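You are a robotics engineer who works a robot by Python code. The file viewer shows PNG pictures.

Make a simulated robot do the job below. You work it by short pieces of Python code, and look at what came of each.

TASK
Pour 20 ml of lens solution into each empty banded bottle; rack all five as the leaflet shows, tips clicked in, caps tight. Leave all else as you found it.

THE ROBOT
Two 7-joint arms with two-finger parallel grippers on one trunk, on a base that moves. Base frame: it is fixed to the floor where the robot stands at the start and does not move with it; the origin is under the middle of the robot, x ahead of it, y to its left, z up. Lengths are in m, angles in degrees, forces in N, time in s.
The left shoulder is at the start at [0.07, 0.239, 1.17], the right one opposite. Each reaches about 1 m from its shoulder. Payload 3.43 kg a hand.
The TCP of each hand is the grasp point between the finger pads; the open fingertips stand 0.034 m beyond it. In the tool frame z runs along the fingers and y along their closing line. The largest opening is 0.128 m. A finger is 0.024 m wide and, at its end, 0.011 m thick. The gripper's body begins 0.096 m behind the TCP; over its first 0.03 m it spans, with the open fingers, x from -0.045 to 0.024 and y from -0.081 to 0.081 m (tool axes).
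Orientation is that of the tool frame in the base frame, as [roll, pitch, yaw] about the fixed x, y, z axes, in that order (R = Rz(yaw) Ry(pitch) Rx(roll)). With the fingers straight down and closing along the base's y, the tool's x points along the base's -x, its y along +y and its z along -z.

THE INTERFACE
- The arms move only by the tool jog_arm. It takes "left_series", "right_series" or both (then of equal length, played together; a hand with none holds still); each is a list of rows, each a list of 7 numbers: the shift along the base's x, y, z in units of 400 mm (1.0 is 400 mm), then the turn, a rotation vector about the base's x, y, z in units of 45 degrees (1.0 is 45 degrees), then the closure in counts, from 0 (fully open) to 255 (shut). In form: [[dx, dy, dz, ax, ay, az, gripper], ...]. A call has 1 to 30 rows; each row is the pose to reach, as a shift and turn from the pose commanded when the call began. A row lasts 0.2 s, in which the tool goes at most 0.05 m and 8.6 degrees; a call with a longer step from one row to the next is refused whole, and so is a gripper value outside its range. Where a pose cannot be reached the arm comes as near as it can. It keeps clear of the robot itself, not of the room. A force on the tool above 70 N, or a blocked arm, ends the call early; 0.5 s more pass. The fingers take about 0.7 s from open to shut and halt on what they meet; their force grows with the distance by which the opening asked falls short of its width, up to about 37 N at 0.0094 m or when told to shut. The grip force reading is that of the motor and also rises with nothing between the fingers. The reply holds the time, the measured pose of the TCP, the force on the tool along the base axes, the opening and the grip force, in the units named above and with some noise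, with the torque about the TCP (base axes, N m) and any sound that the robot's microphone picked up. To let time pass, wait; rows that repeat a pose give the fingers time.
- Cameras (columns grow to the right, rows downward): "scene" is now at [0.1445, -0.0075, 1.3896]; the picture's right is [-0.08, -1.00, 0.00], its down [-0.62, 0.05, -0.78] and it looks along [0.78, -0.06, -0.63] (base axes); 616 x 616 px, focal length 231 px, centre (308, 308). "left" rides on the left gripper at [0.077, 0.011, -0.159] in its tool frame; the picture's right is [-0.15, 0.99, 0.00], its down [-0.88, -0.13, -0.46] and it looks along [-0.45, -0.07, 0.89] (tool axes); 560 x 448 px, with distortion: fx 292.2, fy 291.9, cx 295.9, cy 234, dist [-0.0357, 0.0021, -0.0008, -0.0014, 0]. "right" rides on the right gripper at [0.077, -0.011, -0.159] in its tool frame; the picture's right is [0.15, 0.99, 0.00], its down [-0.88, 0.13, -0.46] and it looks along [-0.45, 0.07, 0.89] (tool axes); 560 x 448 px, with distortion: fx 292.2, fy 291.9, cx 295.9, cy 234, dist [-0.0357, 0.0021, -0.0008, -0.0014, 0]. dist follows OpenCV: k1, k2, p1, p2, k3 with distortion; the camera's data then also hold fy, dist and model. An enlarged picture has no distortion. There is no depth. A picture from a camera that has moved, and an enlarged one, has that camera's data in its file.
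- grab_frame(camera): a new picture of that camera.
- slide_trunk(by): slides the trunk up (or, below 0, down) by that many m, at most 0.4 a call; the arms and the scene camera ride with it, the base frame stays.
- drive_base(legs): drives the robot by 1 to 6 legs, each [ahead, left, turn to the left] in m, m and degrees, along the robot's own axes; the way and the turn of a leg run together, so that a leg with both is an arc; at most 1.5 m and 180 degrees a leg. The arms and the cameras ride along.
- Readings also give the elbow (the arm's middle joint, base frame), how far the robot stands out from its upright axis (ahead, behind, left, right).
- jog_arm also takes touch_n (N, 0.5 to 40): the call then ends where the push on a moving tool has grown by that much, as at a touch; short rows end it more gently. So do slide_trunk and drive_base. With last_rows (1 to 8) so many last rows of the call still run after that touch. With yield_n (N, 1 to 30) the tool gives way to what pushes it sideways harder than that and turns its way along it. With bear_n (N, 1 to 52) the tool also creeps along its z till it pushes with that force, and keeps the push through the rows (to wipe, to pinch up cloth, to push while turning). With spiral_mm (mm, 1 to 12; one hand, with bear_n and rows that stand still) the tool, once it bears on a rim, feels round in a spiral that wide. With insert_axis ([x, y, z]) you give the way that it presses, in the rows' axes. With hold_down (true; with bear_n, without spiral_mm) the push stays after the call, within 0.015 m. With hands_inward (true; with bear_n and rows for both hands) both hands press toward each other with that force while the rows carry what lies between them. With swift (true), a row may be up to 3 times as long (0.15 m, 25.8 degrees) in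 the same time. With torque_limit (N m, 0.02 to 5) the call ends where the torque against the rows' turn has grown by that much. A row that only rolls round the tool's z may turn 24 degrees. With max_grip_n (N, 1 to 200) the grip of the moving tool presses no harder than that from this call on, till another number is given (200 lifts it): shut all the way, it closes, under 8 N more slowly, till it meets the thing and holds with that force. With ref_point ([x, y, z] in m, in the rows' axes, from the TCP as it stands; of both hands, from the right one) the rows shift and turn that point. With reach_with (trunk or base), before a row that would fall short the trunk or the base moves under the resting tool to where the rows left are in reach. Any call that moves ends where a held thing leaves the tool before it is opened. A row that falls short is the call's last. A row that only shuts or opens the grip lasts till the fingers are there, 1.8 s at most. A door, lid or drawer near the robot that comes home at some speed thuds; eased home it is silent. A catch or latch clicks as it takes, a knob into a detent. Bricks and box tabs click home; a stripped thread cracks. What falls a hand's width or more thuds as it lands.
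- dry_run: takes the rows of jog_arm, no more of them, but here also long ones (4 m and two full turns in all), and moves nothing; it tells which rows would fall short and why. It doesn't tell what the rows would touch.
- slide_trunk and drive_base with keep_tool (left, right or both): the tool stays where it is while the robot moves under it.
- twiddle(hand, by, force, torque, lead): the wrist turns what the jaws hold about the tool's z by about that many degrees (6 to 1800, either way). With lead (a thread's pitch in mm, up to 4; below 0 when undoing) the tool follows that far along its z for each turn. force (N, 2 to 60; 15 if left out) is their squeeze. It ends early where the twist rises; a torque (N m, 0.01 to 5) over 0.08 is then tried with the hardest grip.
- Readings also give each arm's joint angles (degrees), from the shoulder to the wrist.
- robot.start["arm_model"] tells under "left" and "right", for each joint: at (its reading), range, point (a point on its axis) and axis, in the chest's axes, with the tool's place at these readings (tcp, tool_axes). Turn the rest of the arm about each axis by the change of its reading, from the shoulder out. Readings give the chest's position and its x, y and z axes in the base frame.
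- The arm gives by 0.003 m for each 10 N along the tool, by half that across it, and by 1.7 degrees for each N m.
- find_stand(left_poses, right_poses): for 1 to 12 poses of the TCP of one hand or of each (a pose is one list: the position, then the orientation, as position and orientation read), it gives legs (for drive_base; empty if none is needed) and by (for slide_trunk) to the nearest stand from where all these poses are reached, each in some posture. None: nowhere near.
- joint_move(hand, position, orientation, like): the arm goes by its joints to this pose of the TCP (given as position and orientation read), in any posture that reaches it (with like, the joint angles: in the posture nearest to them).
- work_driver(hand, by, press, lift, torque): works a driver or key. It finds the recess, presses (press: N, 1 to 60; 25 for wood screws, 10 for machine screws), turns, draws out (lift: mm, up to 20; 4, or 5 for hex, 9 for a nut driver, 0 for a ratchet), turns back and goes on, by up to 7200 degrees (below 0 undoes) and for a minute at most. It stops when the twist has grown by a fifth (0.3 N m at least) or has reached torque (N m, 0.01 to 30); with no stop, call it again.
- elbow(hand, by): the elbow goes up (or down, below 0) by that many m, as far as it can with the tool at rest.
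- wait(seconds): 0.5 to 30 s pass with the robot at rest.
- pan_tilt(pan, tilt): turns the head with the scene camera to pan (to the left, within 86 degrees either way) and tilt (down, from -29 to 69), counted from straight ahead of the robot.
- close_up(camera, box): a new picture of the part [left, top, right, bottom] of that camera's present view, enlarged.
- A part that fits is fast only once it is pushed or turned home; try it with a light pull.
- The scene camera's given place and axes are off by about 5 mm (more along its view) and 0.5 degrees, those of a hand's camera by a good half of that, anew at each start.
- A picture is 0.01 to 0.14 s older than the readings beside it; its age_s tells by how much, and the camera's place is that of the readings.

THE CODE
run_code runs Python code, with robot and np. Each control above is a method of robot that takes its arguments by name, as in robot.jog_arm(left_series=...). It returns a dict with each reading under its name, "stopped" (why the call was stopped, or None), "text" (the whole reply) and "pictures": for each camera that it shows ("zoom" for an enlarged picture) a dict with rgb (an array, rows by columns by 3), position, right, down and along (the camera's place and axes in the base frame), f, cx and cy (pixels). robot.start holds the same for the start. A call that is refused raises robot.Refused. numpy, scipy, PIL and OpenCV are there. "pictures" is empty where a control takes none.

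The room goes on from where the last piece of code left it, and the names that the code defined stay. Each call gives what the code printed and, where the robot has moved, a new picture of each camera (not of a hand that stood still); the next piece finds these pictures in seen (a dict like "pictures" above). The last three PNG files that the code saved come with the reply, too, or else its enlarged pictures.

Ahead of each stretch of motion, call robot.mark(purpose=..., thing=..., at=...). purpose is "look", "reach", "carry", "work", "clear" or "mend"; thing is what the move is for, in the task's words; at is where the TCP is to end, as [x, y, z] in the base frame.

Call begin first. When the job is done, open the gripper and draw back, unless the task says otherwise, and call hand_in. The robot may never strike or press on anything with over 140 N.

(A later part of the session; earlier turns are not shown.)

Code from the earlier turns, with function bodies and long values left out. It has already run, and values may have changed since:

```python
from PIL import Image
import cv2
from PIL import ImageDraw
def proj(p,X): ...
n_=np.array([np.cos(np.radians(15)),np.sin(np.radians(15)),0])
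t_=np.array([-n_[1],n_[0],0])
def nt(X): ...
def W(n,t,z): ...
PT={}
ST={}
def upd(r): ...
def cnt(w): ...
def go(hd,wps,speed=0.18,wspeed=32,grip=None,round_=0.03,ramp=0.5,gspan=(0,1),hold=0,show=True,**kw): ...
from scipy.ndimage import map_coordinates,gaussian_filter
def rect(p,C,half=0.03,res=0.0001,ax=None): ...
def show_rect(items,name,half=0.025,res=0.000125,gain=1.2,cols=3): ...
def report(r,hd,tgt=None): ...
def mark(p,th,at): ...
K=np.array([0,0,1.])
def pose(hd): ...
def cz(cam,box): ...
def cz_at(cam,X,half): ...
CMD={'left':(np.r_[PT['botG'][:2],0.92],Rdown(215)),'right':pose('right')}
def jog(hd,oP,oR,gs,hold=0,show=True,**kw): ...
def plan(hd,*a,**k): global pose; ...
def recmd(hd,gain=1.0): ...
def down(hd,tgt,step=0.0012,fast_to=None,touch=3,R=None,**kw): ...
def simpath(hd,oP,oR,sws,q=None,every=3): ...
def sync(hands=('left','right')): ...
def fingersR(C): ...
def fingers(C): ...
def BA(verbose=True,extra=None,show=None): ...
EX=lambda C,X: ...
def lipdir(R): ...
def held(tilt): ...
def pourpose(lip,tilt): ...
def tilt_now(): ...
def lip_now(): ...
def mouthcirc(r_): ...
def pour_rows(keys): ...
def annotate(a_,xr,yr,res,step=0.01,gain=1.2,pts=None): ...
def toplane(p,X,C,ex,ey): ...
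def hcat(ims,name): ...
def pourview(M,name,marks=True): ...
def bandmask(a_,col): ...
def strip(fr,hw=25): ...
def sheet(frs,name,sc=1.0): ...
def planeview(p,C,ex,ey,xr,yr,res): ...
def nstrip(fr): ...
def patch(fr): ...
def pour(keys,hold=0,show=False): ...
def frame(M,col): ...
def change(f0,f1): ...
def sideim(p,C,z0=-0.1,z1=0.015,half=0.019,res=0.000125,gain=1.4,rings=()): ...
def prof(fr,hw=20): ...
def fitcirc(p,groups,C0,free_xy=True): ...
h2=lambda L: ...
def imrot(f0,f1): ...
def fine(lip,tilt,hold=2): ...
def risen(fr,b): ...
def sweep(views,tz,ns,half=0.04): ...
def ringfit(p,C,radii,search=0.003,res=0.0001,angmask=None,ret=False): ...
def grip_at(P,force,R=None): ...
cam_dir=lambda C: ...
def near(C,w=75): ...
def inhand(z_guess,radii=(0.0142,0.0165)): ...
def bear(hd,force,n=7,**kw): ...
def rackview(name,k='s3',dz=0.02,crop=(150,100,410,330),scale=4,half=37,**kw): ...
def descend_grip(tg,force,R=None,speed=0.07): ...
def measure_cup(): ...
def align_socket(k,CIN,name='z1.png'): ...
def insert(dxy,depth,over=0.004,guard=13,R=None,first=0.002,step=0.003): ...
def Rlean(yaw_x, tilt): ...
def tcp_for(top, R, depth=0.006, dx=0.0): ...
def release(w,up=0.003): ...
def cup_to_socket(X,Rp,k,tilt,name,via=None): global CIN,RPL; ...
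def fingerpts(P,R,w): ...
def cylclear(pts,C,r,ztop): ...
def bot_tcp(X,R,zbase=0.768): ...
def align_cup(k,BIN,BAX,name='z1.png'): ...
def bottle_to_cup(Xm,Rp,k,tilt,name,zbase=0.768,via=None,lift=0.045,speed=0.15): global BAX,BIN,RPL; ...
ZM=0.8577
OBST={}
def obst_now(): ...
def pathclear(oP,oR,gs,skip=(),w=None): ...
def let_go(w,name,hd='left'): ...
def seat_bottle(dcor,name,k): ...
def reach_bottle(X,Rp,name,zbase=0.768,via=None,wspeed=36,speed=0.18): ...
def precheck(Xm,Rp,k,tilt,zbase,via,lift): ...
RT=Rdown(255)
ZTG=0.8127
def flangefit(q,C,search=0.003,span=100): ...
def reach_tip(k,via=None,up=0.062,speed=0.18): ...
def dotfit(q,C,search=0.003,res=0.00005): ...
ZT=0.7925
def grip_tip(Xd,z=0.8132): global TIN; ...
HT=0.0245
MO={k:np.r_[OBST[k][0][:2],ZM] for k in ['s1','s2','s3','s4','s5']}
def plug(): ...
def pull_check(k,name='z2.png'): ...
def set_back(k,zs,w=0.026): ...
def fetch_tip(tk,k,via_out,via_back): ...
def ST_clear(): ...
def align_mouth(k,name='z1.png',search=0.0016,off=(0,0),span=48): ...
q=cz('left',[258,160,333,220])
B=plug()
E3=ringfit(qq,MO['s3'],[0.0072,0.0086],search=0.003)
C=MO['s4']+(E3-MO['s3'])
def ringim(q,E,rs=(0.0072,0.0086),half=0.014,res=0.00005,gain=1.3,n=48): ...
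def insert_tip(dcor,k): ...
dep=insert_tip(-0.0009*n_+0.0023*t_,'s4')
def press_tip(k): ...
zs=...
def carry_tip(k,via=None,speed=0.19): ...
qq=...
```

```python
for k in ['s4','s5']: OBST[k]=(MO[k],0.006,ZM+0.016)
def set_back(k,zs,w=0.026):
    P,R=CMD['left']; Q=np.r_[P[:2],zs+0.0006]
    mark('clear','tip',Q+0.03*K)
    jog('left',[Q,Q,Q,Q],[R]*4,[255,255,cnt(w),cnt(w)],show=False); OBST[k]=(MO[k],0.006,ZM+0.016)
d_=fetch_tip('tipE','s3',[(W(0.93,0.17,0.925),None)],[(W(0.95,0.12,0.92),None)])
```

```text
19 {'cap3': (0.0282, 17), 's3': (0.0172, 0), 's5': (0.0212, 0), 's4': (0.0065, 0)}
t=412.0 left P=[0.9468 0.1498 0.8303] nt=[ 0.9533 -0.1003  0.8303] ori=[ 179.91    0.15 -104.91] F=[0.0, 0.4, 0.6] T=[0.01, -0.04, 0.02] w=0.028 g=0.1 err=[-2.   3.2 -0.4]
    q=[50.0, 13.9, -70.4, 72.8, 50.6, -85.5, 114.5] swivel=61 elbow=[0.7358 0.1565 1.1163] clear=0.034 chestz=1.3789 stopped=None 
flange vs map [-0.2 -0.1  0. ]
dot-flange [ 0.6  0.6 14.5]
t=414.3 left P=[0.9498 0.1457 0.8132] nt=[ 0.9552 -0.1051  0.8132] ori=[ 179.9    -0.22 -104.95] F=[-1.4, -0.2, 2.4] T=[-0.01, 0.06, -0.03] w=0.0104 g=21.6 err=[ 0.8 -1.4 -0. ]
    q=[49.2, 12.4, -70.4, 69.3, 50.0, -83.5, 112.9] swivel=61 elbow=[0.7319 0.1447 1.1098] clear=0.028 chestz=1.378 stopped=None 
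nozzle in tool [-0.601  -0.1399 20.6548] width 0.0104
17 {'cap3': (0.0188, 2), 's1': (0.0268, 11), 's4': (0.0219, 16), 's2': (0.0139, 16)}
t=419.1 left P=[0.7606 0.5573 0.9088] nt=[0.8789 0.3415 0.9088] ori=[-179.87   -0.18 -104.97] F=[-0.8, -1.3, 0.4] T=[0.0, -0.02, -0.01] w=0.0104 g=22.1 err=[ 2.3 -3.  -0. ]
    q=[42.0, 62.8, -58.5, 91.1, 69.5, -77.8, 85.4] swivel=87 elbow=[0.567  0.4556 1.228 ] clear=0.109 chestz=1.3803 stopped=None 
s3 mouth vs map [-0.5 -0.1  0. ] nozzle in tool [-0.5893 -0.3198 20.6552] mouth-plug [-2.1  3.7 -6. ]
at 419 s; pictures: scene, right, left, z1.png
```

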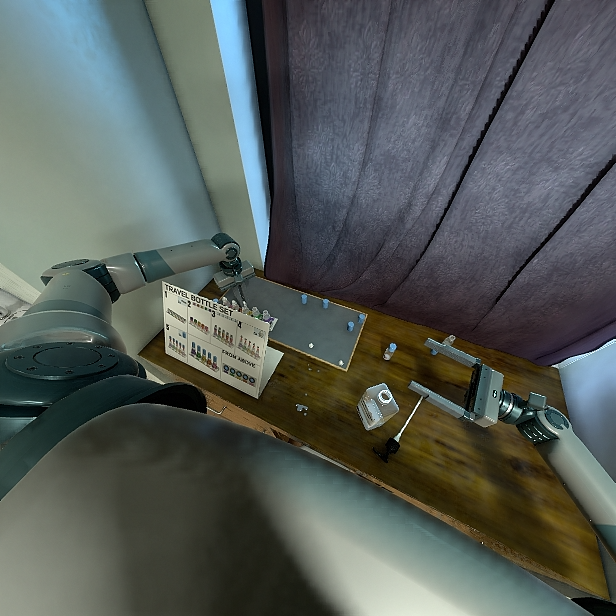

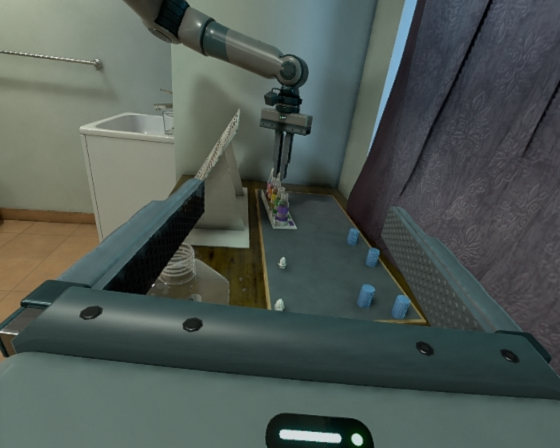

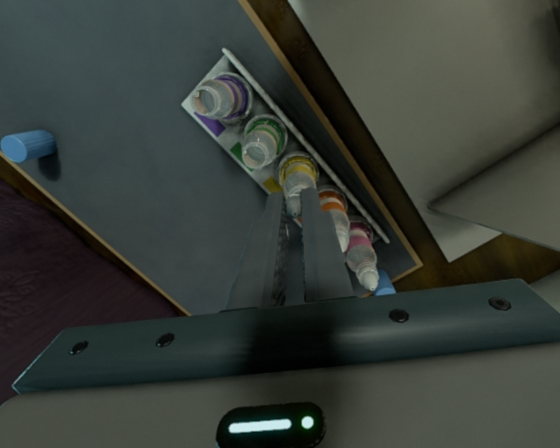

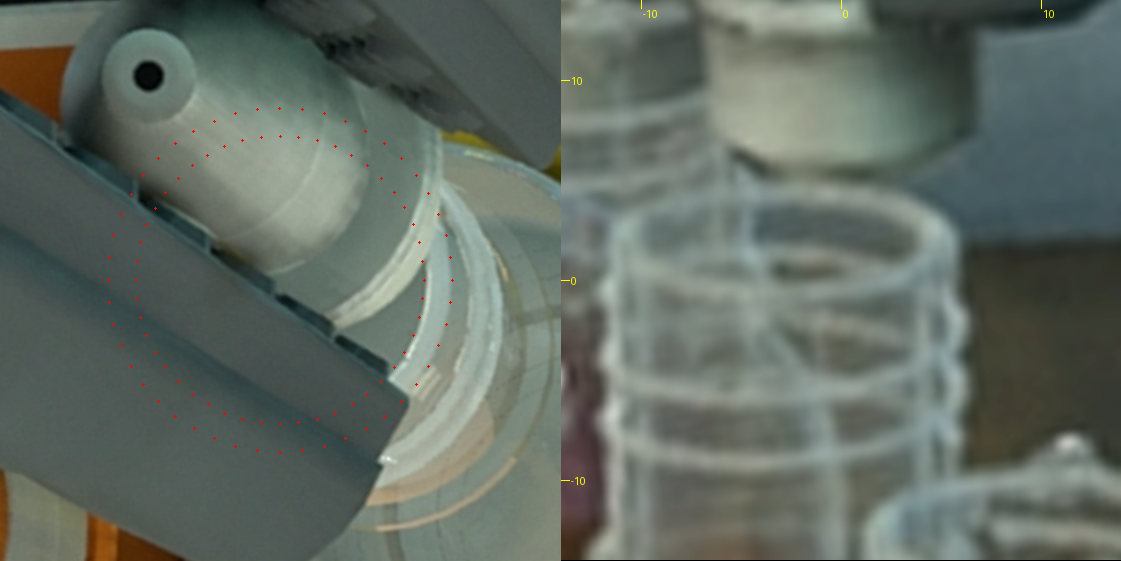

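```python
dep=insert_tip(-0.0022*n_+0.0037*t_,'s3')
if dep>0.005:
    if press_tip('s3'): zs=pull_check('s3')
else: qr=rackview('z2.png','s3',dz=0.07,crop=(200,140,360,300),scale=5,half=37)
```

```text
t=420.7 left P=[0.7563 0.5618 0.9033] nt=[0.8759 0.3469 0.9033] ori=[-179.93   -0.17 -104.93] F=[-0.5, -0.2, 1.9] T=[0.0, 0.02, 0.01] w=0.0104 g=21.8 err=[-0.8  0.9 10.5]
    q=[41.1, 63.1, -58.4, 90.7, 69.5, -76.9, 84.7] swivel=88 elbow=[0.5633 0.4568 1.2271] clear=0.104 chestz=1.3803 stopped=stopped in row 6 (left hand): the force on the tool changed by as much as was asked; the commanded pose now lies on the row's line, as far along as the tool got ["stopped in row 6 (left hand): the force on the tool changed by as much as was asked; the commanded pose now lies on the row's line, as far along as the tool got"]
plug below mouth mm -0.4663353570499851
at 421 s; pictures: scene, right, left, z2.png
```

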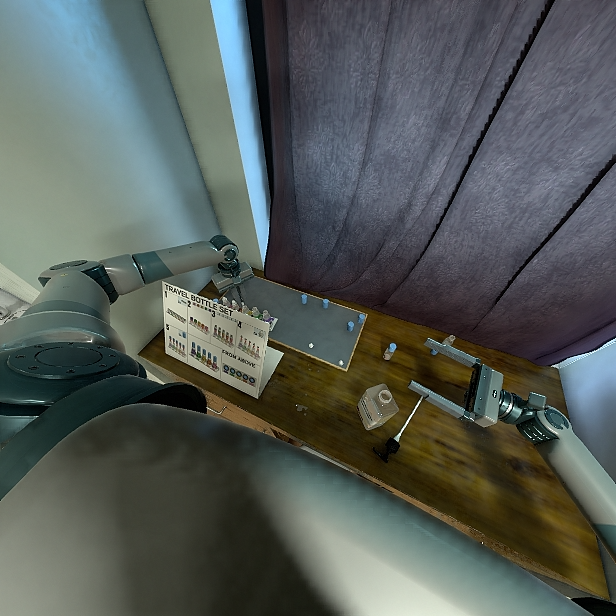

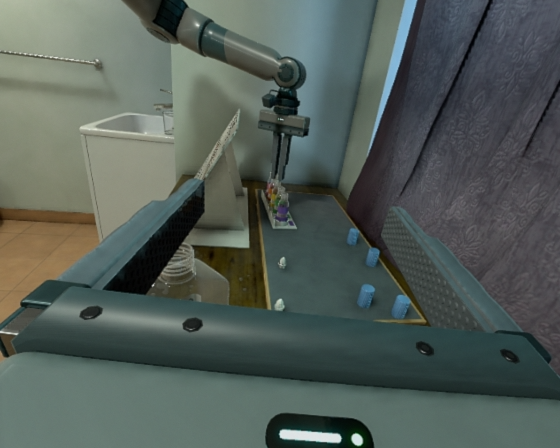

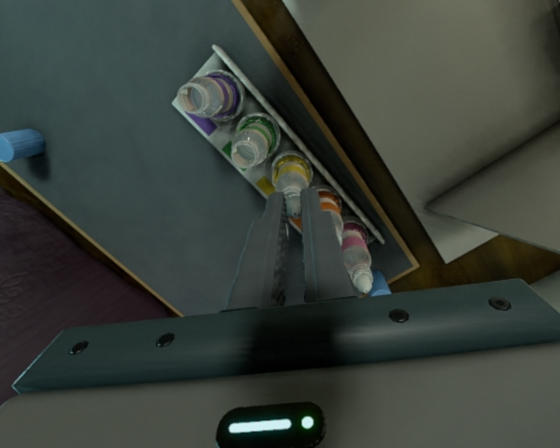

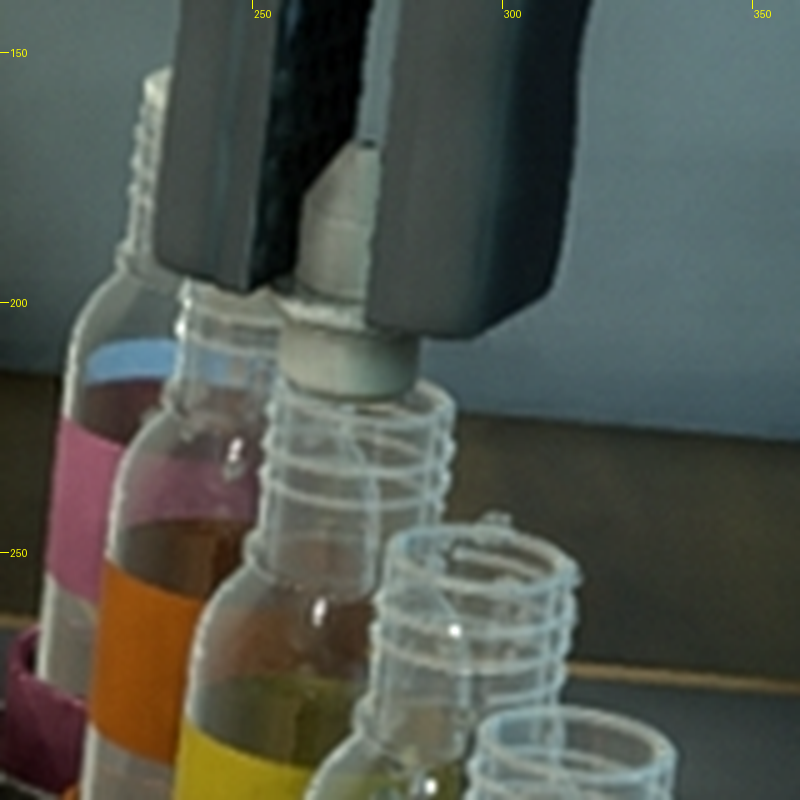

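```python
d_=align_mouth('s3',search=0.0013)
print(nt(CMD['left'][0]),nt(pose('left')[0]), nt(np.array(ST['left_position'])) if 'left_position' in ST else list(ST))
```

```text
s3 mouth vs map [0.6 0.3 0. ] nozzle in tool [-0.5892 -0.3198 20.6551] mouth-plug [ 2.  -1.4 -0.5]
[0.8759 0.3469 0.9033] [0.8759 0.3469 0.9033] [0.8758 0.3469 0.9029]
at 421 s; pictures: z1.png
```

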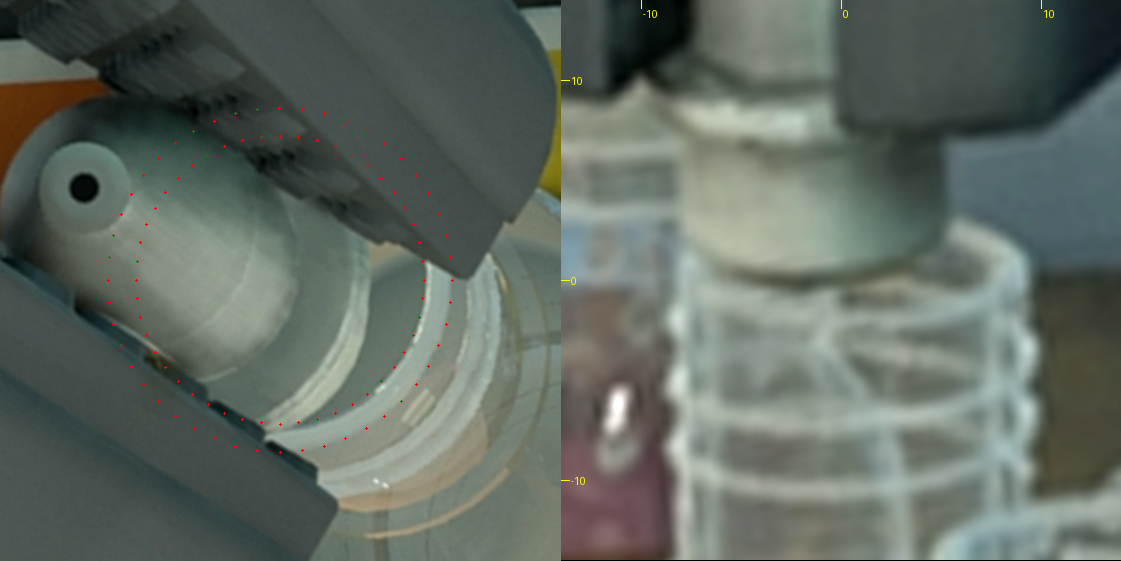

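```python
P,R=CMD['left']; Pc=P+0.0019*n_-0.0014*t_
mark('mend','tip',Pc-0.009*K)
zs_=[-0.0015,-0.0012,0.0,0.002,0.004,0.006,0.008,0.010]
Ps=[P+0.0015*K]+[Pc-z*K for z in zs_]
r=jog('left',Ps,[RT]*len(Ps),[255]*len(Ps),touch_n=5)
dep=ZM-plug()[2]; print(dep*1000)
if dep>0.005:
    if press_tip('s3'): zs=pull_check('s3')
else: d_=align_mouth('s3',search=0.0013)
```

```text
t=423.4 left P=[0.7589 0.5604 0.8962] nt=[0.8781 0.3449 0.8962] ori=[ 179.93    0.4  -105.37] F=[-0.1, 0.2, 1.2] T=[0.01, 0.01, 0.0] w=0.0104 g=21.9 err=[ 0.4 -0.5  2.9]
    q=[40.9, 62.3, -58.6, 90.3, 68.2, -76.7, 84.8] swivel=87 elbow=[0.5659 0.4536 1.2226] clear=0.099 chestz=1.3803 stopped=stopped in row 9 (left hand): the force on the tool changed by as much as was asked; the commanded pose now lies on the row's line, as far along as the tool got ["stopped in row 9 (left hand): the force on the tool changed by as much as was asked; the commanded pose now lies on the row's line, as far along as the tool got"]
6.661705397651541
t=424.7 left P=[0.7593 0.5609 0.8945] nt=[0.8786 0.3453 0.8945] ori=[-179.93    0.69 -105.41] F=[-2.4, 0.0, 21.9] T=[-0.03, 0.05, -0.03] w=0.0104 g=21.7 err=[ 0.4  0.5 -1.7]
    q=[40.7, 61.9, -58.5, 89.5, 68.0, -76.2, 84.3] swivel=87 elbow=[0.5652 0.4502 1.222 ] clear=0.097 chestz=1.3807 stopped=None ['heard: snap']
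   moved mm [ 0.4  0.5 -1.7]
plug below mouth mm 8.326324818419216
t=426.0 left P=[0.7583 0.5613 0.8971] nt=[0.8778 0.3459 0.8971] ori=[-179.94    0.39 -105.44] F=[-0.9, -0.7, -1.0] T=[-0.07, -0.03, 0.0] w=0.0104 g=21.8 err=[-0.6  0.8 -0.9]
    q=[40.7, 62.5, -58.3, 90.4, 68.3, -76.7, 84.6] swivel=87 elbow=[0.564  0.4543 1.2234] clear=0.099 chestz=1.3805 stopped=None 
   lifted 2.5657973359031194
at 426 s; pictures: scene, left, z2.png
```

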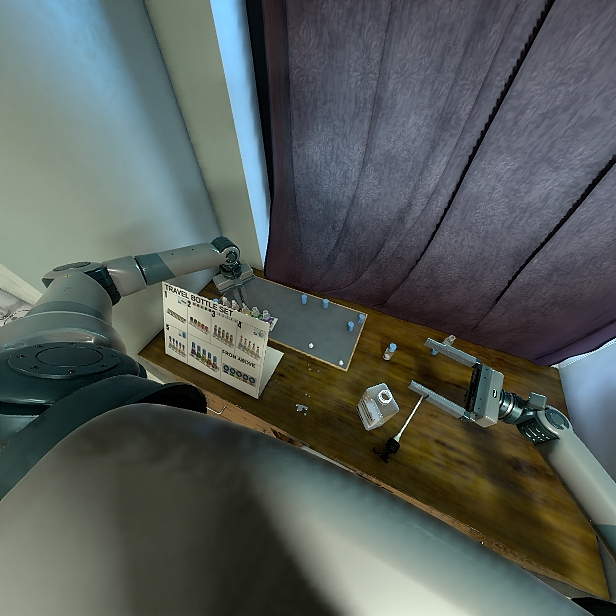

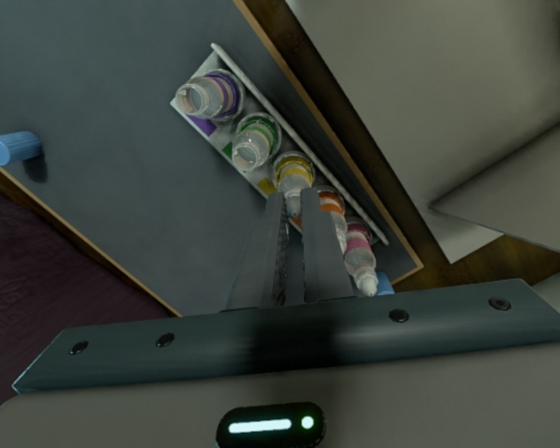

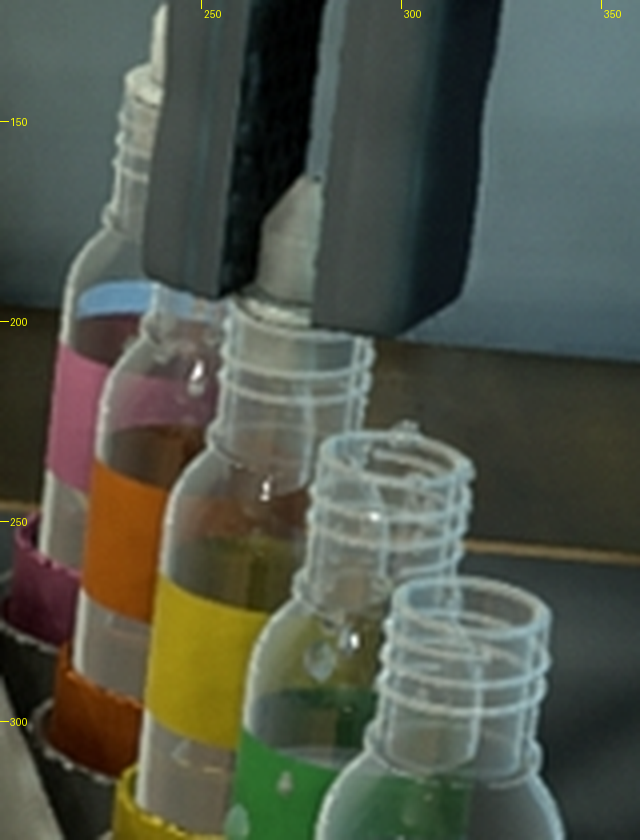

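```python
for k in ['s2','s1']:
    qq=cz_at('left',MO[k],37); E=ringfit(qq,MO[k],[0.0072,0.0086],search=0.003); print(k,(nt(E)-nt(MO[k]))*1000); MO[k]=(MO[k]+E)/2
set_back('s3',zs)
P=CMD['left'][0]; tg=np.r_[PT['tipB'][:2],ZTG]
mark('reach','tip',tg)
r=go('left',[(P+0.03*K,RT),(W(0.905,0.19,0.925),RT),(tg+0.065*K,RT)],speed=0.18,grip=cnt(0.028),round_=0.018)
r=upd(robot.elbow(hand='left',by=0.055)); sync(); report(r,'left',tg+0.065*K); print(r['text'][:300])
```

```text
s2 [2.2 1.  0. ]
s1 [ 0.6 -0.7  0. ]
t=430.8 left P=[0.8187 0.2671 0.8784] nt=[0.86   0.0461 0.8784] ori=[-179.73   -0.03 -104.89] F=[0.1, -0.7, 0.5] T=[-0.03, -0.01, -0.02] w=0.0275 g=0.1 err=[-1.1  0.8  0.7]
    q=[42.8, 37.6, -65.4, 104.4, 53.3, -91.1, 119.0] swivel=69 elbow=[0.6589 0.3231 1.1274] clear=0.053 chestz=1.3796 stopped=None 
t=432.1 left P=[0.819  0.2679 0.8783] nt=[0.8605 0.0468 0.8783] ori=[ 179.94   -0.19 -105.02] F=[0.2, 0.3, 0.4] T=[-0.03, 0.02, 0.04] w=0.0275 g=0.0 err=[-0.8  1.6  0.6]
    q=[55.0, 40.0, -83.2, 103.9, 60.2, -80.8, 125.3] swivel=83 elbow=[0.6923 0.3351 1.1853] clear=0.082 chestz=1.3814 stopped=None 
t: 432.1
left_position: [0.819, 0.2682, 0.8777]
left_orientation: [179.9, -0.2, -105.0]
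left_wrist_force: [0.2, 0.3, 0.4]
left_torque: [-0.03, 0.02, 0.04]
left_gripper_width: 0.0275
left_grasp_force: 0.0
left_joint angles: [55.0, 40.0, -83.2, 103.9, 60.2, -80.8, 125.3]
left_elbow: [0.582, 0.5035, 1.
at 432 s; pictures: scene, right, left, 764_zoom.png, 765_zoom.png
```

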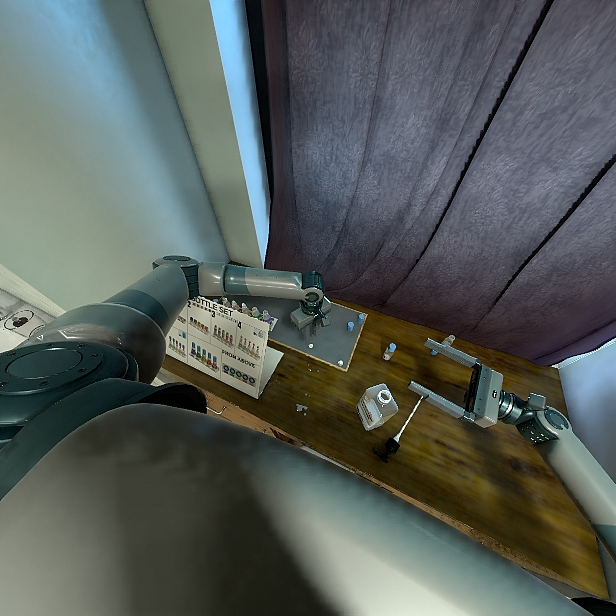

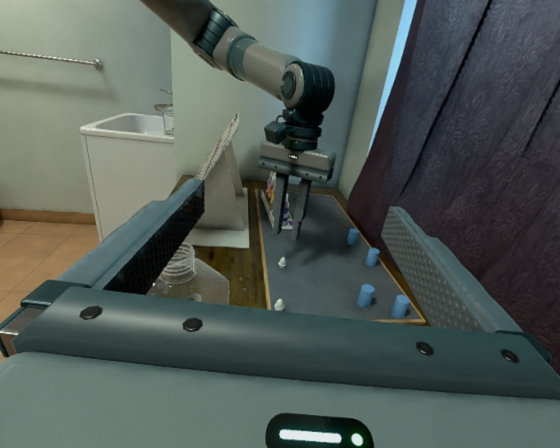

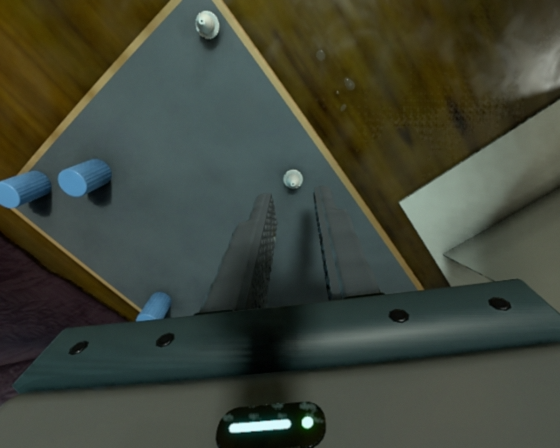

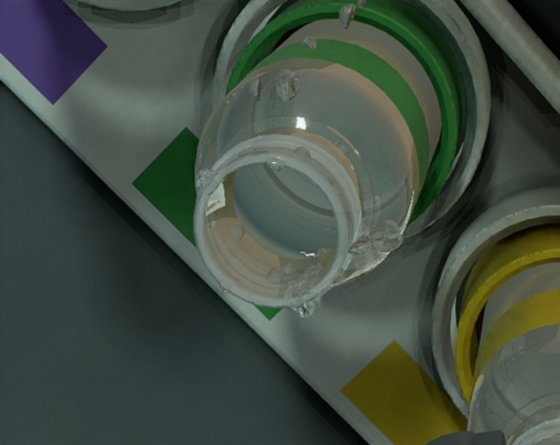

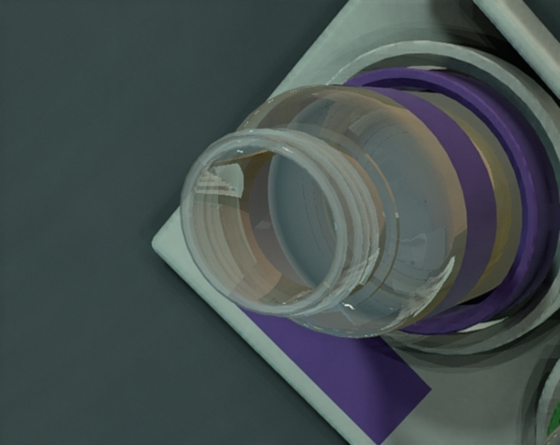

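```python
recmd('left',0.6)
def carry_tip(k,via=None,speed=0.19):
    P=CMD['left'][0]; hover=MO[k]+(0.006+HT)*K-RT@TIN
    wps=[(P+0.04*K,RT)]+(via or [])+[(hover+0.025*K+0.03*n_-0.015*t_,RT),(hover+0.02*K,RT),(hover,RT)]
    oP,oR,gs=plan('left',wps,speed=speed,round_=0.018)
    pc=pathclear([p-0.011*K for p in oP],oR,gs,w=0.011,skip=(k,)); print(len(oP),pc); assert min([v[0] for v in pc.values()]+[1])>0.006
    mark('carry','tip',hover-0.0145*K)
    r=jog('left',oP,oR,gs,hold=2); recmd('left',0.5)
    return align_mouth(k,search=0.0016)
def insert_tip(dcor,k):
    P,R=CMD['left']; Pm=pose('left')[0]; Pc=np.r_[(Pm+dcor)[:2],Pm[2]]; gap=plug()[2]-ZM
    zs=np.r_[0.001,max(0.0015,gap-0.003),np.arange(gap-0.001,gap+0.0112,0.002)]
    mark('carry','tip',Pc-(gap+0.0085)*K)
    r=jog('left',[Pc-z*K for z in zs],[RT]*len(zs),[255]*len(zs),touch_n=4)
    dep=ZM-plug()[2]; print('plug below mouth mm',dep*1000); return dep
q=cz('left',[255,145,330,205]); Xd=dotfit(q,np.r_[PT['tipB'][:2],ZT],search=0.003); print((nt(Xd)-nt(PT['tipB']))*1000)
show_rect([(q,Xd,[0.0022])],'z3.png',half=0.016,res=0.0001,gain=1.0)
assert np.linalg.norm((Xd-PT['tipB'])[:2])<0.0028
tg=np.r_[Xd[:2],0.8132]
r=descend_grip(tg,25,R=RT,speed=0.075); recmd('left',0.5)
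P,R=pose('left'); q=cz('left',[250,175,340,247]); D=dotfit(q,np.r_[P[:2],ZT]); TIN=R.T@(D-P); print('nozzle in tool',TIN*1000); del OBST['tipB']
assert 0.009<ST['left_gripper_width']<0.012
d_=carry_tip('s2',via=[(W(0.915,0.16,0.92),None)])
```

```text
[1.2 0.8 0. ]
t=435.4 left P=[0.8199 0.2679 0.8128] nt=[0.8613 0.0466 0.8128] ori=[-179.79   -0.3  -104.98] F=[-0.2, -1.5, 1.8] T=[0.01, -0.03, -0.01] w=0.0103 g=21.5 err=[-0.9  0.6 -0.4]
    q=[50.8, 37.6, -84.9, 96.2, 56.5, -74.5, 122.5] swivel=84 elbow=[0.6859 0.3201 1.1559] clear=0.034 chestz=1.3798 stopped=None 
nozzle in tool [ 0.8339 -0.2968 20.2869]
13 {'s1': (0.0164, 12), 's3': (0.0193, 12)}
t=440.0 left P=[0.7766 0.5196 0.9076] nt=[0.8847 0.3009 0.9076] ori=[-179.95   -0.13 -104.95] F=[0.2, 0.2, 0.2] T=[-0.02, 0.04, -0.01] w=0.0101 g=21.9 err=[ 0.4  0.  -0.9]
    q=[55.7, 62.0, -78.6, 93.5, 72.6, -71.9, 93.4] swivel=95 elbow=[0.5989 0.4509 1.2569] clear=0.118 chestz=1.3805 stopped=None 
s2 mouth vs map [-1.5 -0.3  0. ] nozzle in tool [ 0.9639 -0.3717 20.2873] mouth-plug [-1.8  0.  -5.1]
at 440 s; pictures: scene, right, left, z3.png, z1.png
```

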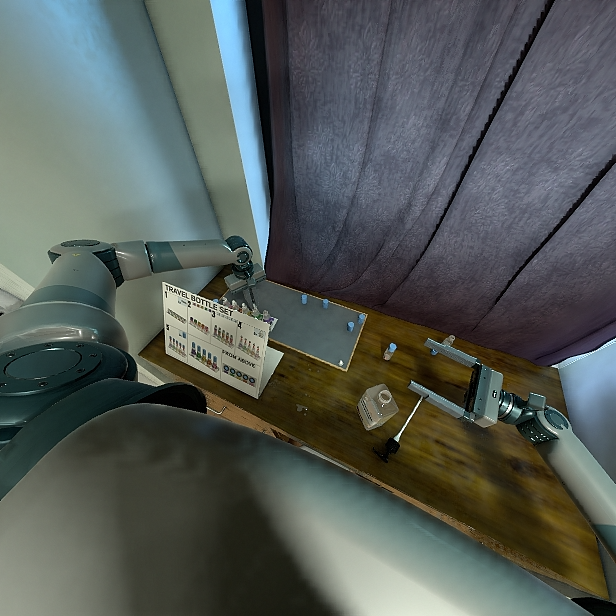

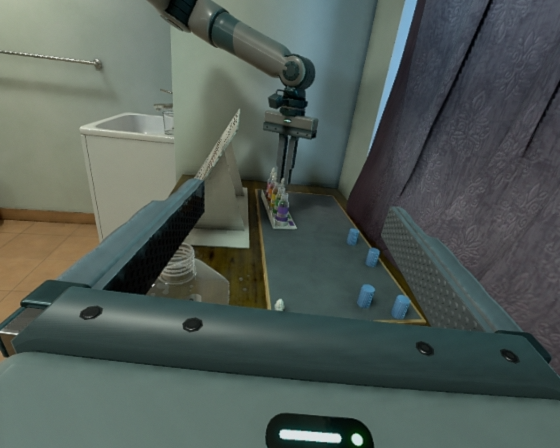

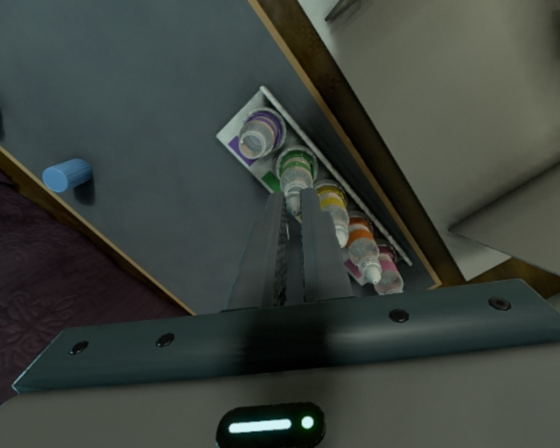

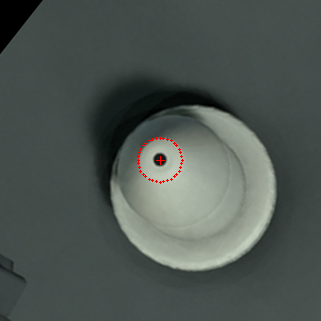

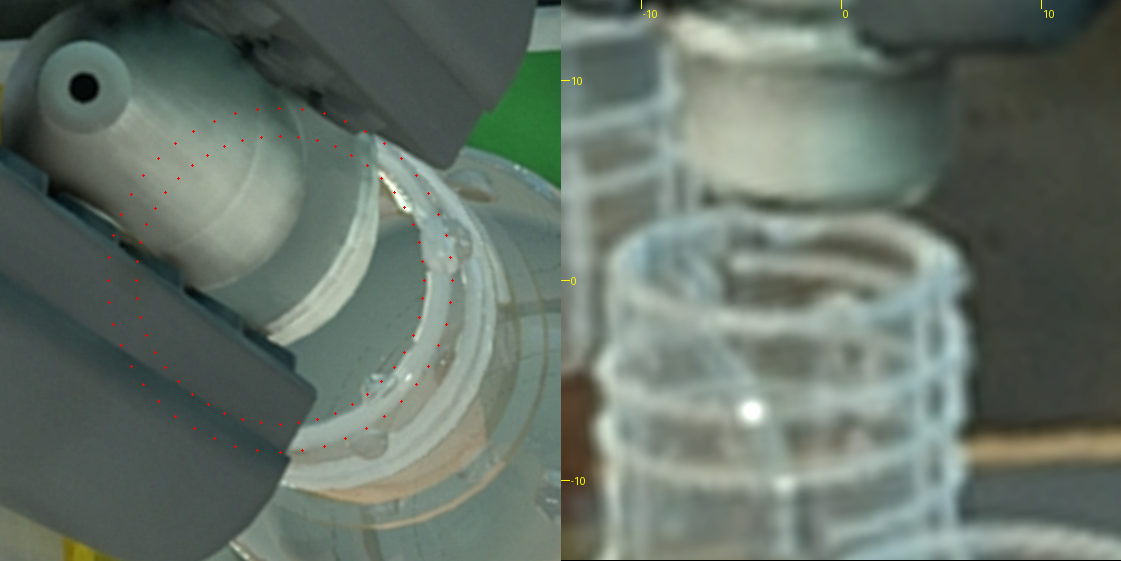

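```python
dep=insert_tip(-0.00175*n_+0.0001*t_,'s2')
if dep>0.005:
    if press_tip('s2'): zs=pull_check('s2')
else: d_=align_mouth('s2',search=0.0018)
```

```text
t=442.4 left P=[0.7757 0.5194 0.8956] nt=[0.8837 0.3009 0.8956] ori=[-179.88   -0.14 -104.97] F=[-1.5, 0.0, 1.0] T=[0.0, -0.01, -0.03] w=0.0105 g=23.0 err=[0.8 0.1 4.1]
    q=[54.7, 61.6, -78.6, 92.8, 72.1, -71.0, 93.3] swivel=95 elbow=[0.5987 0.4493 1.2521] clear=0.11 chestz=1.3805 stopped=stopped in row 9 (left hand): the force on the tool changed by as much as was asked; the commanded pose now lies on the row's line, as far along as the tool got ["stopped in row 9 (left hand): the force on the tool changed by as much as was asked; the commanded pose now lies on the row's line, as far along as the tool got"]
plug below mouth mm 6.933324704890387
t=443.9 left P=[0.7763 0.5193 0.8953] nt=[0.8843 0.3007 0.8953] ori=[-179.86    0.07 -104.92] F=[-3.0, -0.2, 21.1] T=[0.01, 0.09, 0.0] w=0.0105 g=23.4 err=[ 0.6 -0.  -0.2]
    q=[54.4, 61.2, -78.5, 92.0, 71.9, -70.7, 93.0] swivel=95 elbow=[0.5983 0.4444 1.2519] clear=0.109 chestz=1.3814 stopped=None ['heard: snap']
   moved mm [ 0.6 -0.  -0.2]
plug below mouth mm 7.146780190848467
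t=445.0 left P=[0.7761 0.5179 0.8979] nt=[0.8837 0.2993 0.8979] ori=[ 180.     -0.06 -104.9 ] F=[-0.2, -0.8, 0.1] T=[-0.02, -0.04, 0.0] w=0.0105 g=23.1 err=[ 0.4 -1.5 -0.9]
    q=[54.5, 61.7, -78.3, 93.2, 72.0, -71.3, 93.5] swivel=95 elbow=[0.5993 0.4485 1.253 ] clear=0.111 chestz=1.3815 stopped=None 
   lifted 2.5502323103820945
at 445 s; pictures: scene, left, z2.png
```

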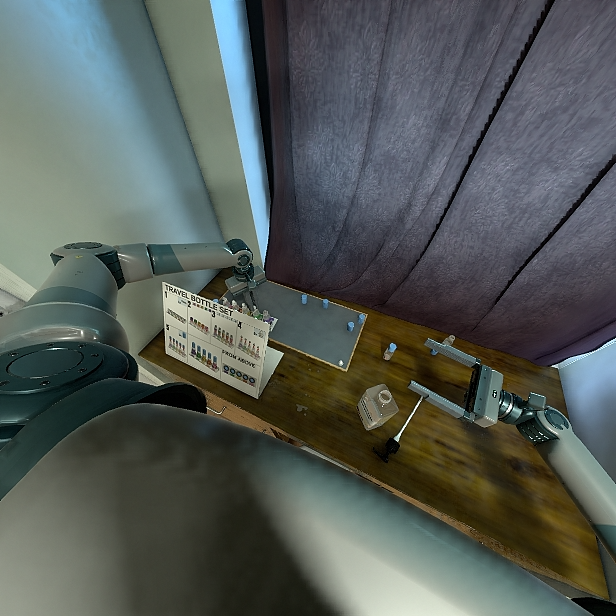

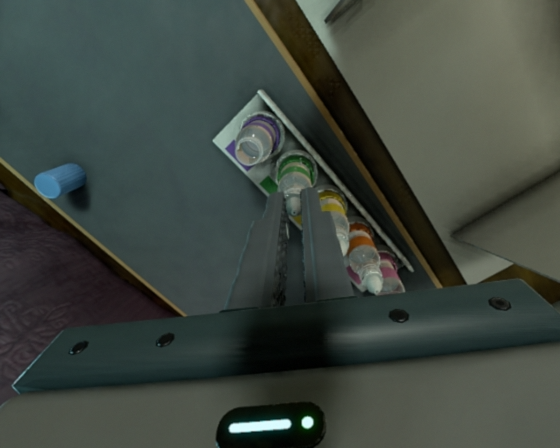

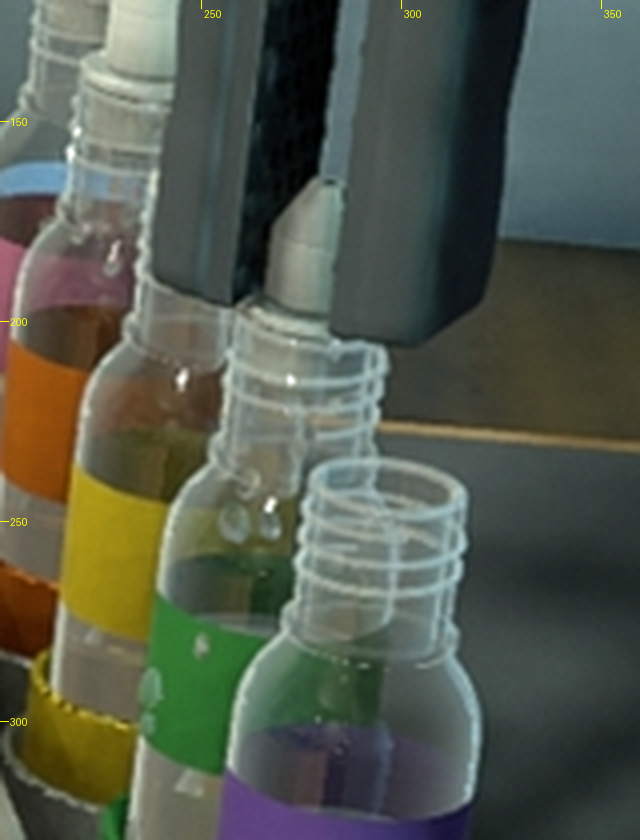

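```python
qq=cz_at('left',MO['s1'],37); E=ringfit(qq,MO['s1'],[0.0072,0.0086],search=0.003); print((nt(E)-nt(MO['s1']))*1000); MO['s1']=(MO['s1']+E)/2
set_back('s2',zs)
d_=fetch_tip('tipA','s1',[(W(0.895,0.15,0.925),None)],[(W(0.89,0.07,0.915),None)])
```

```text
[ 0.3 -0.5  0. ]
16 {'s1': (0.0179, 0), 's3': (0.0179, 0), 's2': (0.0063, 0)}
t=450.7 left P=[0.8342 0.1344 0.8291] nt=[ 0.8406 -0.086   0.8291] ori=[ 179.9     0.17 -104.9 ] F=[-0.1, 0.1, -0.2] T=[0.05, 0.05, 0.02] w=0.0285 g=0.1 err=[ 2.5  0.6 -1.6]
    q=[50.9, 23.5, -85.3, 96.0, 53.0, -82.9, 134.2] swivel=73 elbow=[0.7218 0.2247 1.1292] clear=0.038 chestz=1.382 stopped=None 
flange vs map [ 0.2 -0.8  0. ]
dot-flange [ 0.5  0.5 14.5]
t=453.3 left P=[0.8304 0.1323 0.8137] nt=[ 0.8363 -0.0872  0.8137] ori=[ 179.83   -0.07 -104.96] F=[-0.8, -0.5, 2.4] T=[0.0, 0.05, 0.0] w=0.0103 g=22.2 err=[-2.  -1.5  0.5]
    q=[49.5, 23.3, -85.5, 94.5, 52.0, -81.3, 133.4] swivel=73 elbow=[0.7155 0.2232 1.1213] clear=0.027 chestz=1.382 stopped=None 
nozzle in tool [-2.3515 -0.3958 21.2177] width 0.0103
15 {'s2': (0.0259, 14)}
t=458.1 left P=[0.7895 0.4723 0.9108] nt=[0.8848 0.2518 0.9108] ori=[-179.98    0.04 -105.08] F=[0.8, 0.3, 0.0] T=[-0.01, -0.03, -0.02] w=0.01 g=22.4 err=[0.1 1.7 1.4]
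    q=[55.8, 59.0, -78.3, 98.0, 69.9, -74.8, 100.5] swivel=92 elbow=[0.6161 0.437  1.2475] clear=0.12 chestz=1.381 stopped=None 
s1 mouth vs map [0.6 0.8 0. ] nozzle in tool [-2.1715 -0.3845 21.2176] mouth-plug [ 0.2 -0.7 -7.4]
at 458 s; pictures: scene, left, z1.png
```

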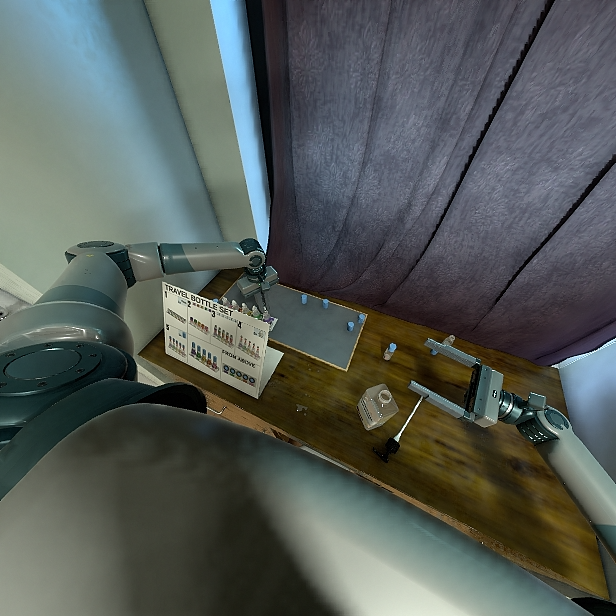

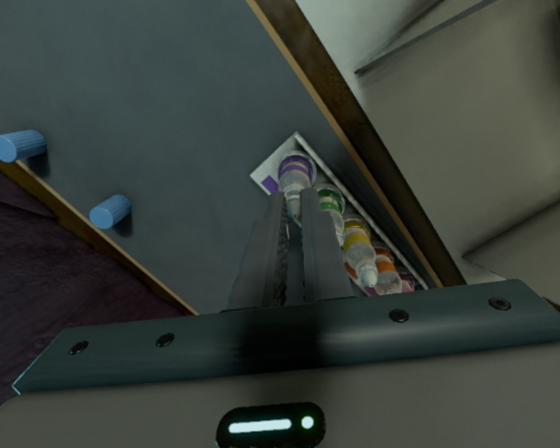

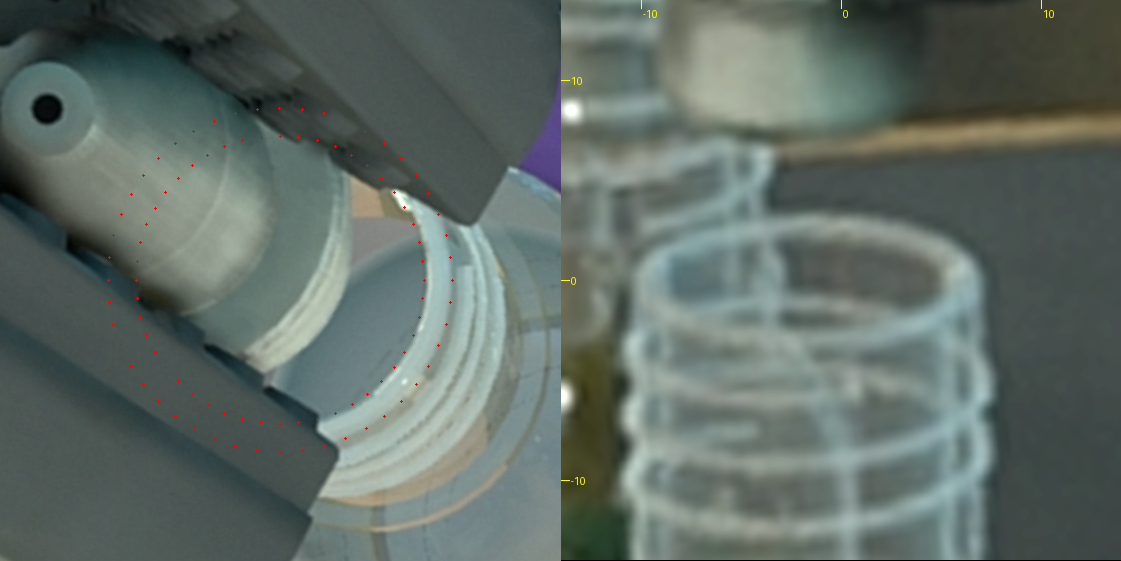

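```python
sync(); d_=align_mouth('s1',search=0.0016); print(nt(pose('left')[0]),nt(CMD['left'][0]))
```

```text
s1 mouth vs map [0.6 0.8 0. ] nozzle in tool [-2.1715 -0.3845 21.2176] mouth-plug [ 0.2 -0.7 -7.4]
[0.8848 0.2518 0.9108] [0.8845 0.251  0.9101]
at 458 s; pictures: z1.png
```

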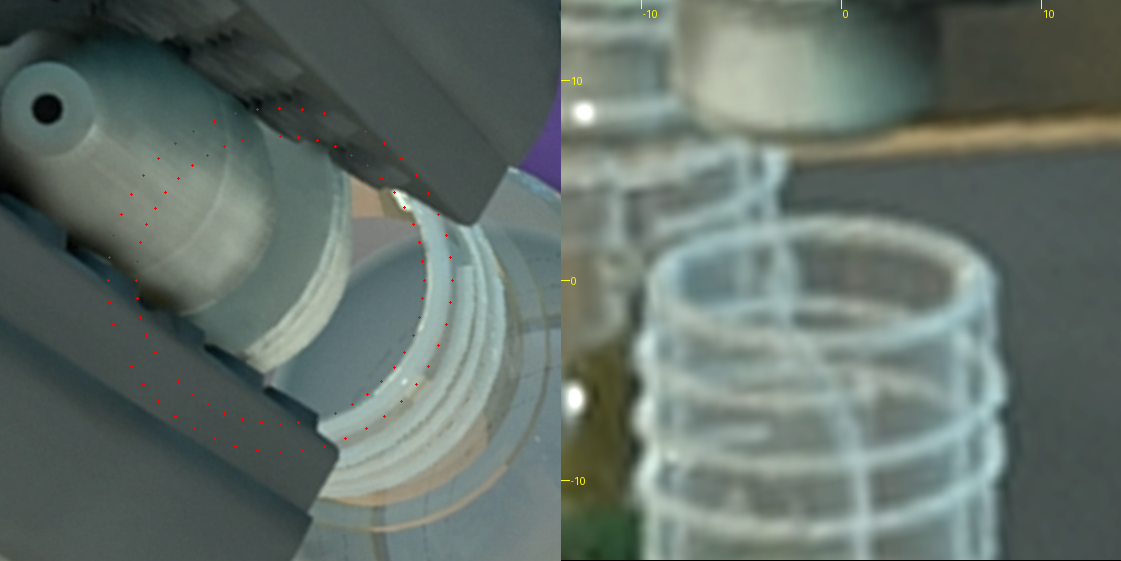

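```python
dep=insert_tip(0.0005*n_-0.0007*t_,'s1')
if dep>0.005:
    if press_tip('s1'): zs=pull_check('s1')
else: d_=align_mouth('s1',search=0.0018)
```

```text
t=460.5 left P=[0.7898 0.471  0.8965] nt=[0.8848 0.2505 0.8965] ori=[ 179.96    0.1  -105.08] F=[-0.1, 0.0, 0.8] T=[0.02, 0.02, 0.0] w=0.0105 g=23.4 err=[-0.3 -0.7  4.1]
    q=[54.6, 58.2, -78.3, 96.5, 69.1, -73.7, 100.1] swivel=92 elbow=[0.6173 0.4336 1.2402] clear=0.109 chestz=1.3809 stopped=stopped in row 9 (left hand): the force on the tool changed by as much as was asked; the commanded pose now lies on the row's line, as far along as the tool got ["stopped in row 9 (left hand): the force on the tool changed by as much as was asked; the commanded pose now lies on the row's line, as far along as the tool got"]
plug below mouth mm 6.944933277881593
t=462.0 left P=[0.7911 0.4705 0.894 ] nt=[0.8859 0.2498 0.894 ] ori=[-179.78    0.34 -105.02] F=[-0.7, -0.3, 22.5] T=[0.03, 0.07, 0.0] w=0.0105 g=23.1 err=[ 1.3 -0.5 -2.5]
    q=[54.3, 57.8, -78.2, 95.8, 68.7, -73.3, 99.9] swivel=92 elbow=[0.6157 0.4298 1.239 ] clear=0.107 chestz=1.3808 stopped=None ['heard: snap']
   moved mm [ 1.3 -0.5 -2.5]
plug below mouth mm 9.417150286104459
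t=463.2 left P=[0.789  0.4721 0.897 ] nt=[0.8843 0.2518 0.897 ] ori=[ 179.88    0.17 -105.07] F=[0.0, 0.5, -0.3] T=[0.01, -0.01, 0.02] w=0.0105 g=23.1 err=[-0.8  1.  -0.5]
    q=[54.4, 58.3, -78.0, 96.6, 69.1, -73.9, 100.0] swivel=92 elbow=[0.6142 0.4332 1.2407] clear=0.109 chestz=1.3815 stopped=None 
   lifted 3.0035946215252185
at 463 s; pictures: scene, left, z2.png
```

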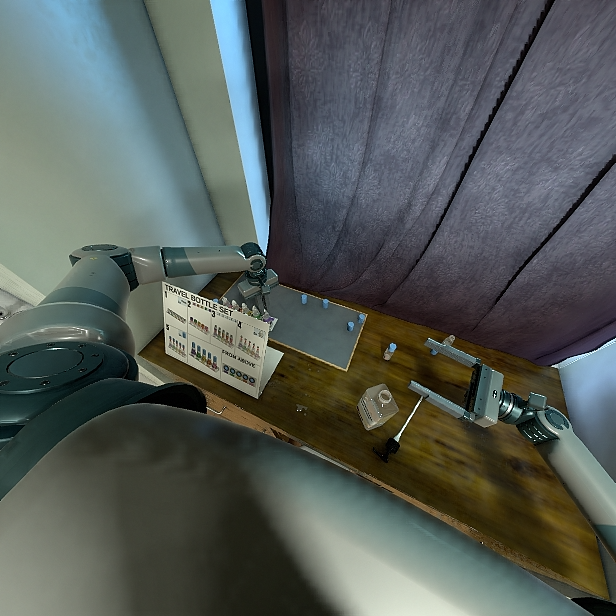

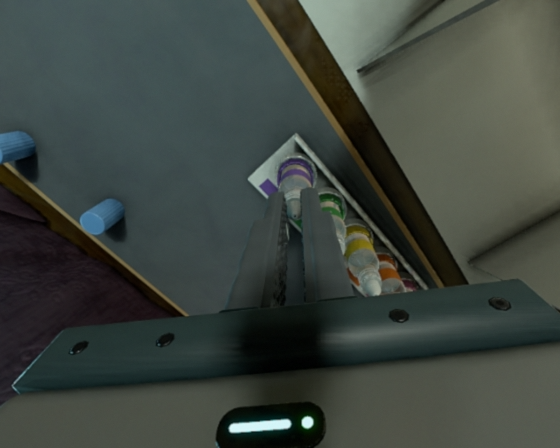

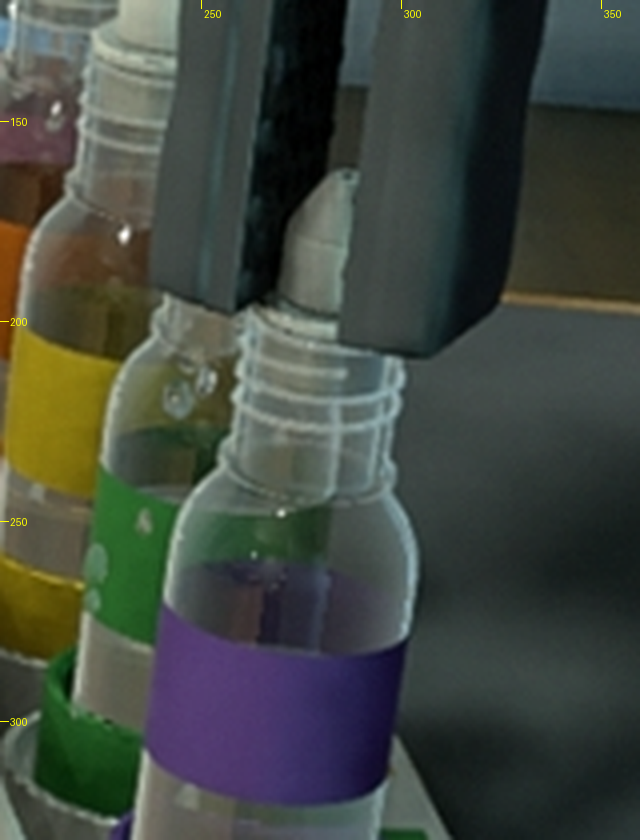

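```python
sync()
from scipy.ndimage import uniform_filter
def mosaic(cam,centres,half):
    return [cz_at(cam,c,half) for c in centres]
cs=[W(1.15,t,1.02) for t in (-0.12,0.02,0.16,0.3)]
MS=mosaic('scene',cs,45); MR=mosaic('right',cs,60)
res=0.001; ts=np.arange(0.36,-0.2,-res); zs_=np.arange(1.16,0.88,-res)
def view(M,n):
    acc=np.zeros((len(zs_),len(ts)),np.float32); wt=np.zeros_like(acc)
    X=W(n,0,0)[None,None]+ts[None,:,None]*t_+zs_[:,None,None]*K
    for p in M:
        uv=proj(p,X.reshape(-1,3)).reshape(len(zs_),len(ts),2).astype(np.float32); g=np.log(p['rgb'].astype(np.float32).mean(2)+5); g=g-gaussian_filter(g,12); H,Wd=g.shape
        m=((uv[...,0]>2)&(uv[...,0]<Wd-3)&(uv[...,1]>2)&(uv[...,1]<H-3)).astype(np.float32)
        acc+=cv2.remap(gaussian_filter(g,1.0),uv[...,0],uv[...,1],cv2.INTER_LINEAR)*m; wt+=m
    return acc/np.maximum(wt,1)
ns=np.arange(1.07,1.26,0.001); SC=[]
for n in ns:
    a=view(MS,n); b=view(MR,n); a=a-gaussian_filter(a,5); b=b-gaussian_filter(b,5)
    w=(70,14); SC.append(uniform_filter(a*b,w)/np.sqrt(uniform_filter(a*a,w)*uniform_filter(b*b,w)+1e-9))
SC=np.array(SC); 
prof=gaussian_filter(SC[:,60:200].mean(1),(1,1))
im=Image.fromarray(np.clip(prof[::-1]*600+60,0,255).astype(np.uint8)).resize((len(ts)*2,len(ns)*3)).convert('RGB'); d=ImageDraw.Draw(im)
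for n in (1.1,1.12,1.14,1.16,1.2): y=(ns[-1]-n)/0.001*3; d.text((2,y-5),str(n),fill=(255,255,0))
for t in (0.3,0.2,0.1,0,-0.1): d.text(((0.36-t)/res*2,2),str(t),fill=(255,255,0))
im.save('z1.png')
Image.fromarray(np.clip(np.vstack([view(MS,1.15),view(MR,1.15)])*500+128,0,255).astype(np.uint8)).resize((1120,1120)).save('z2.png')
```

```text
at 463 s; pictures: z1.png, z2.png
```

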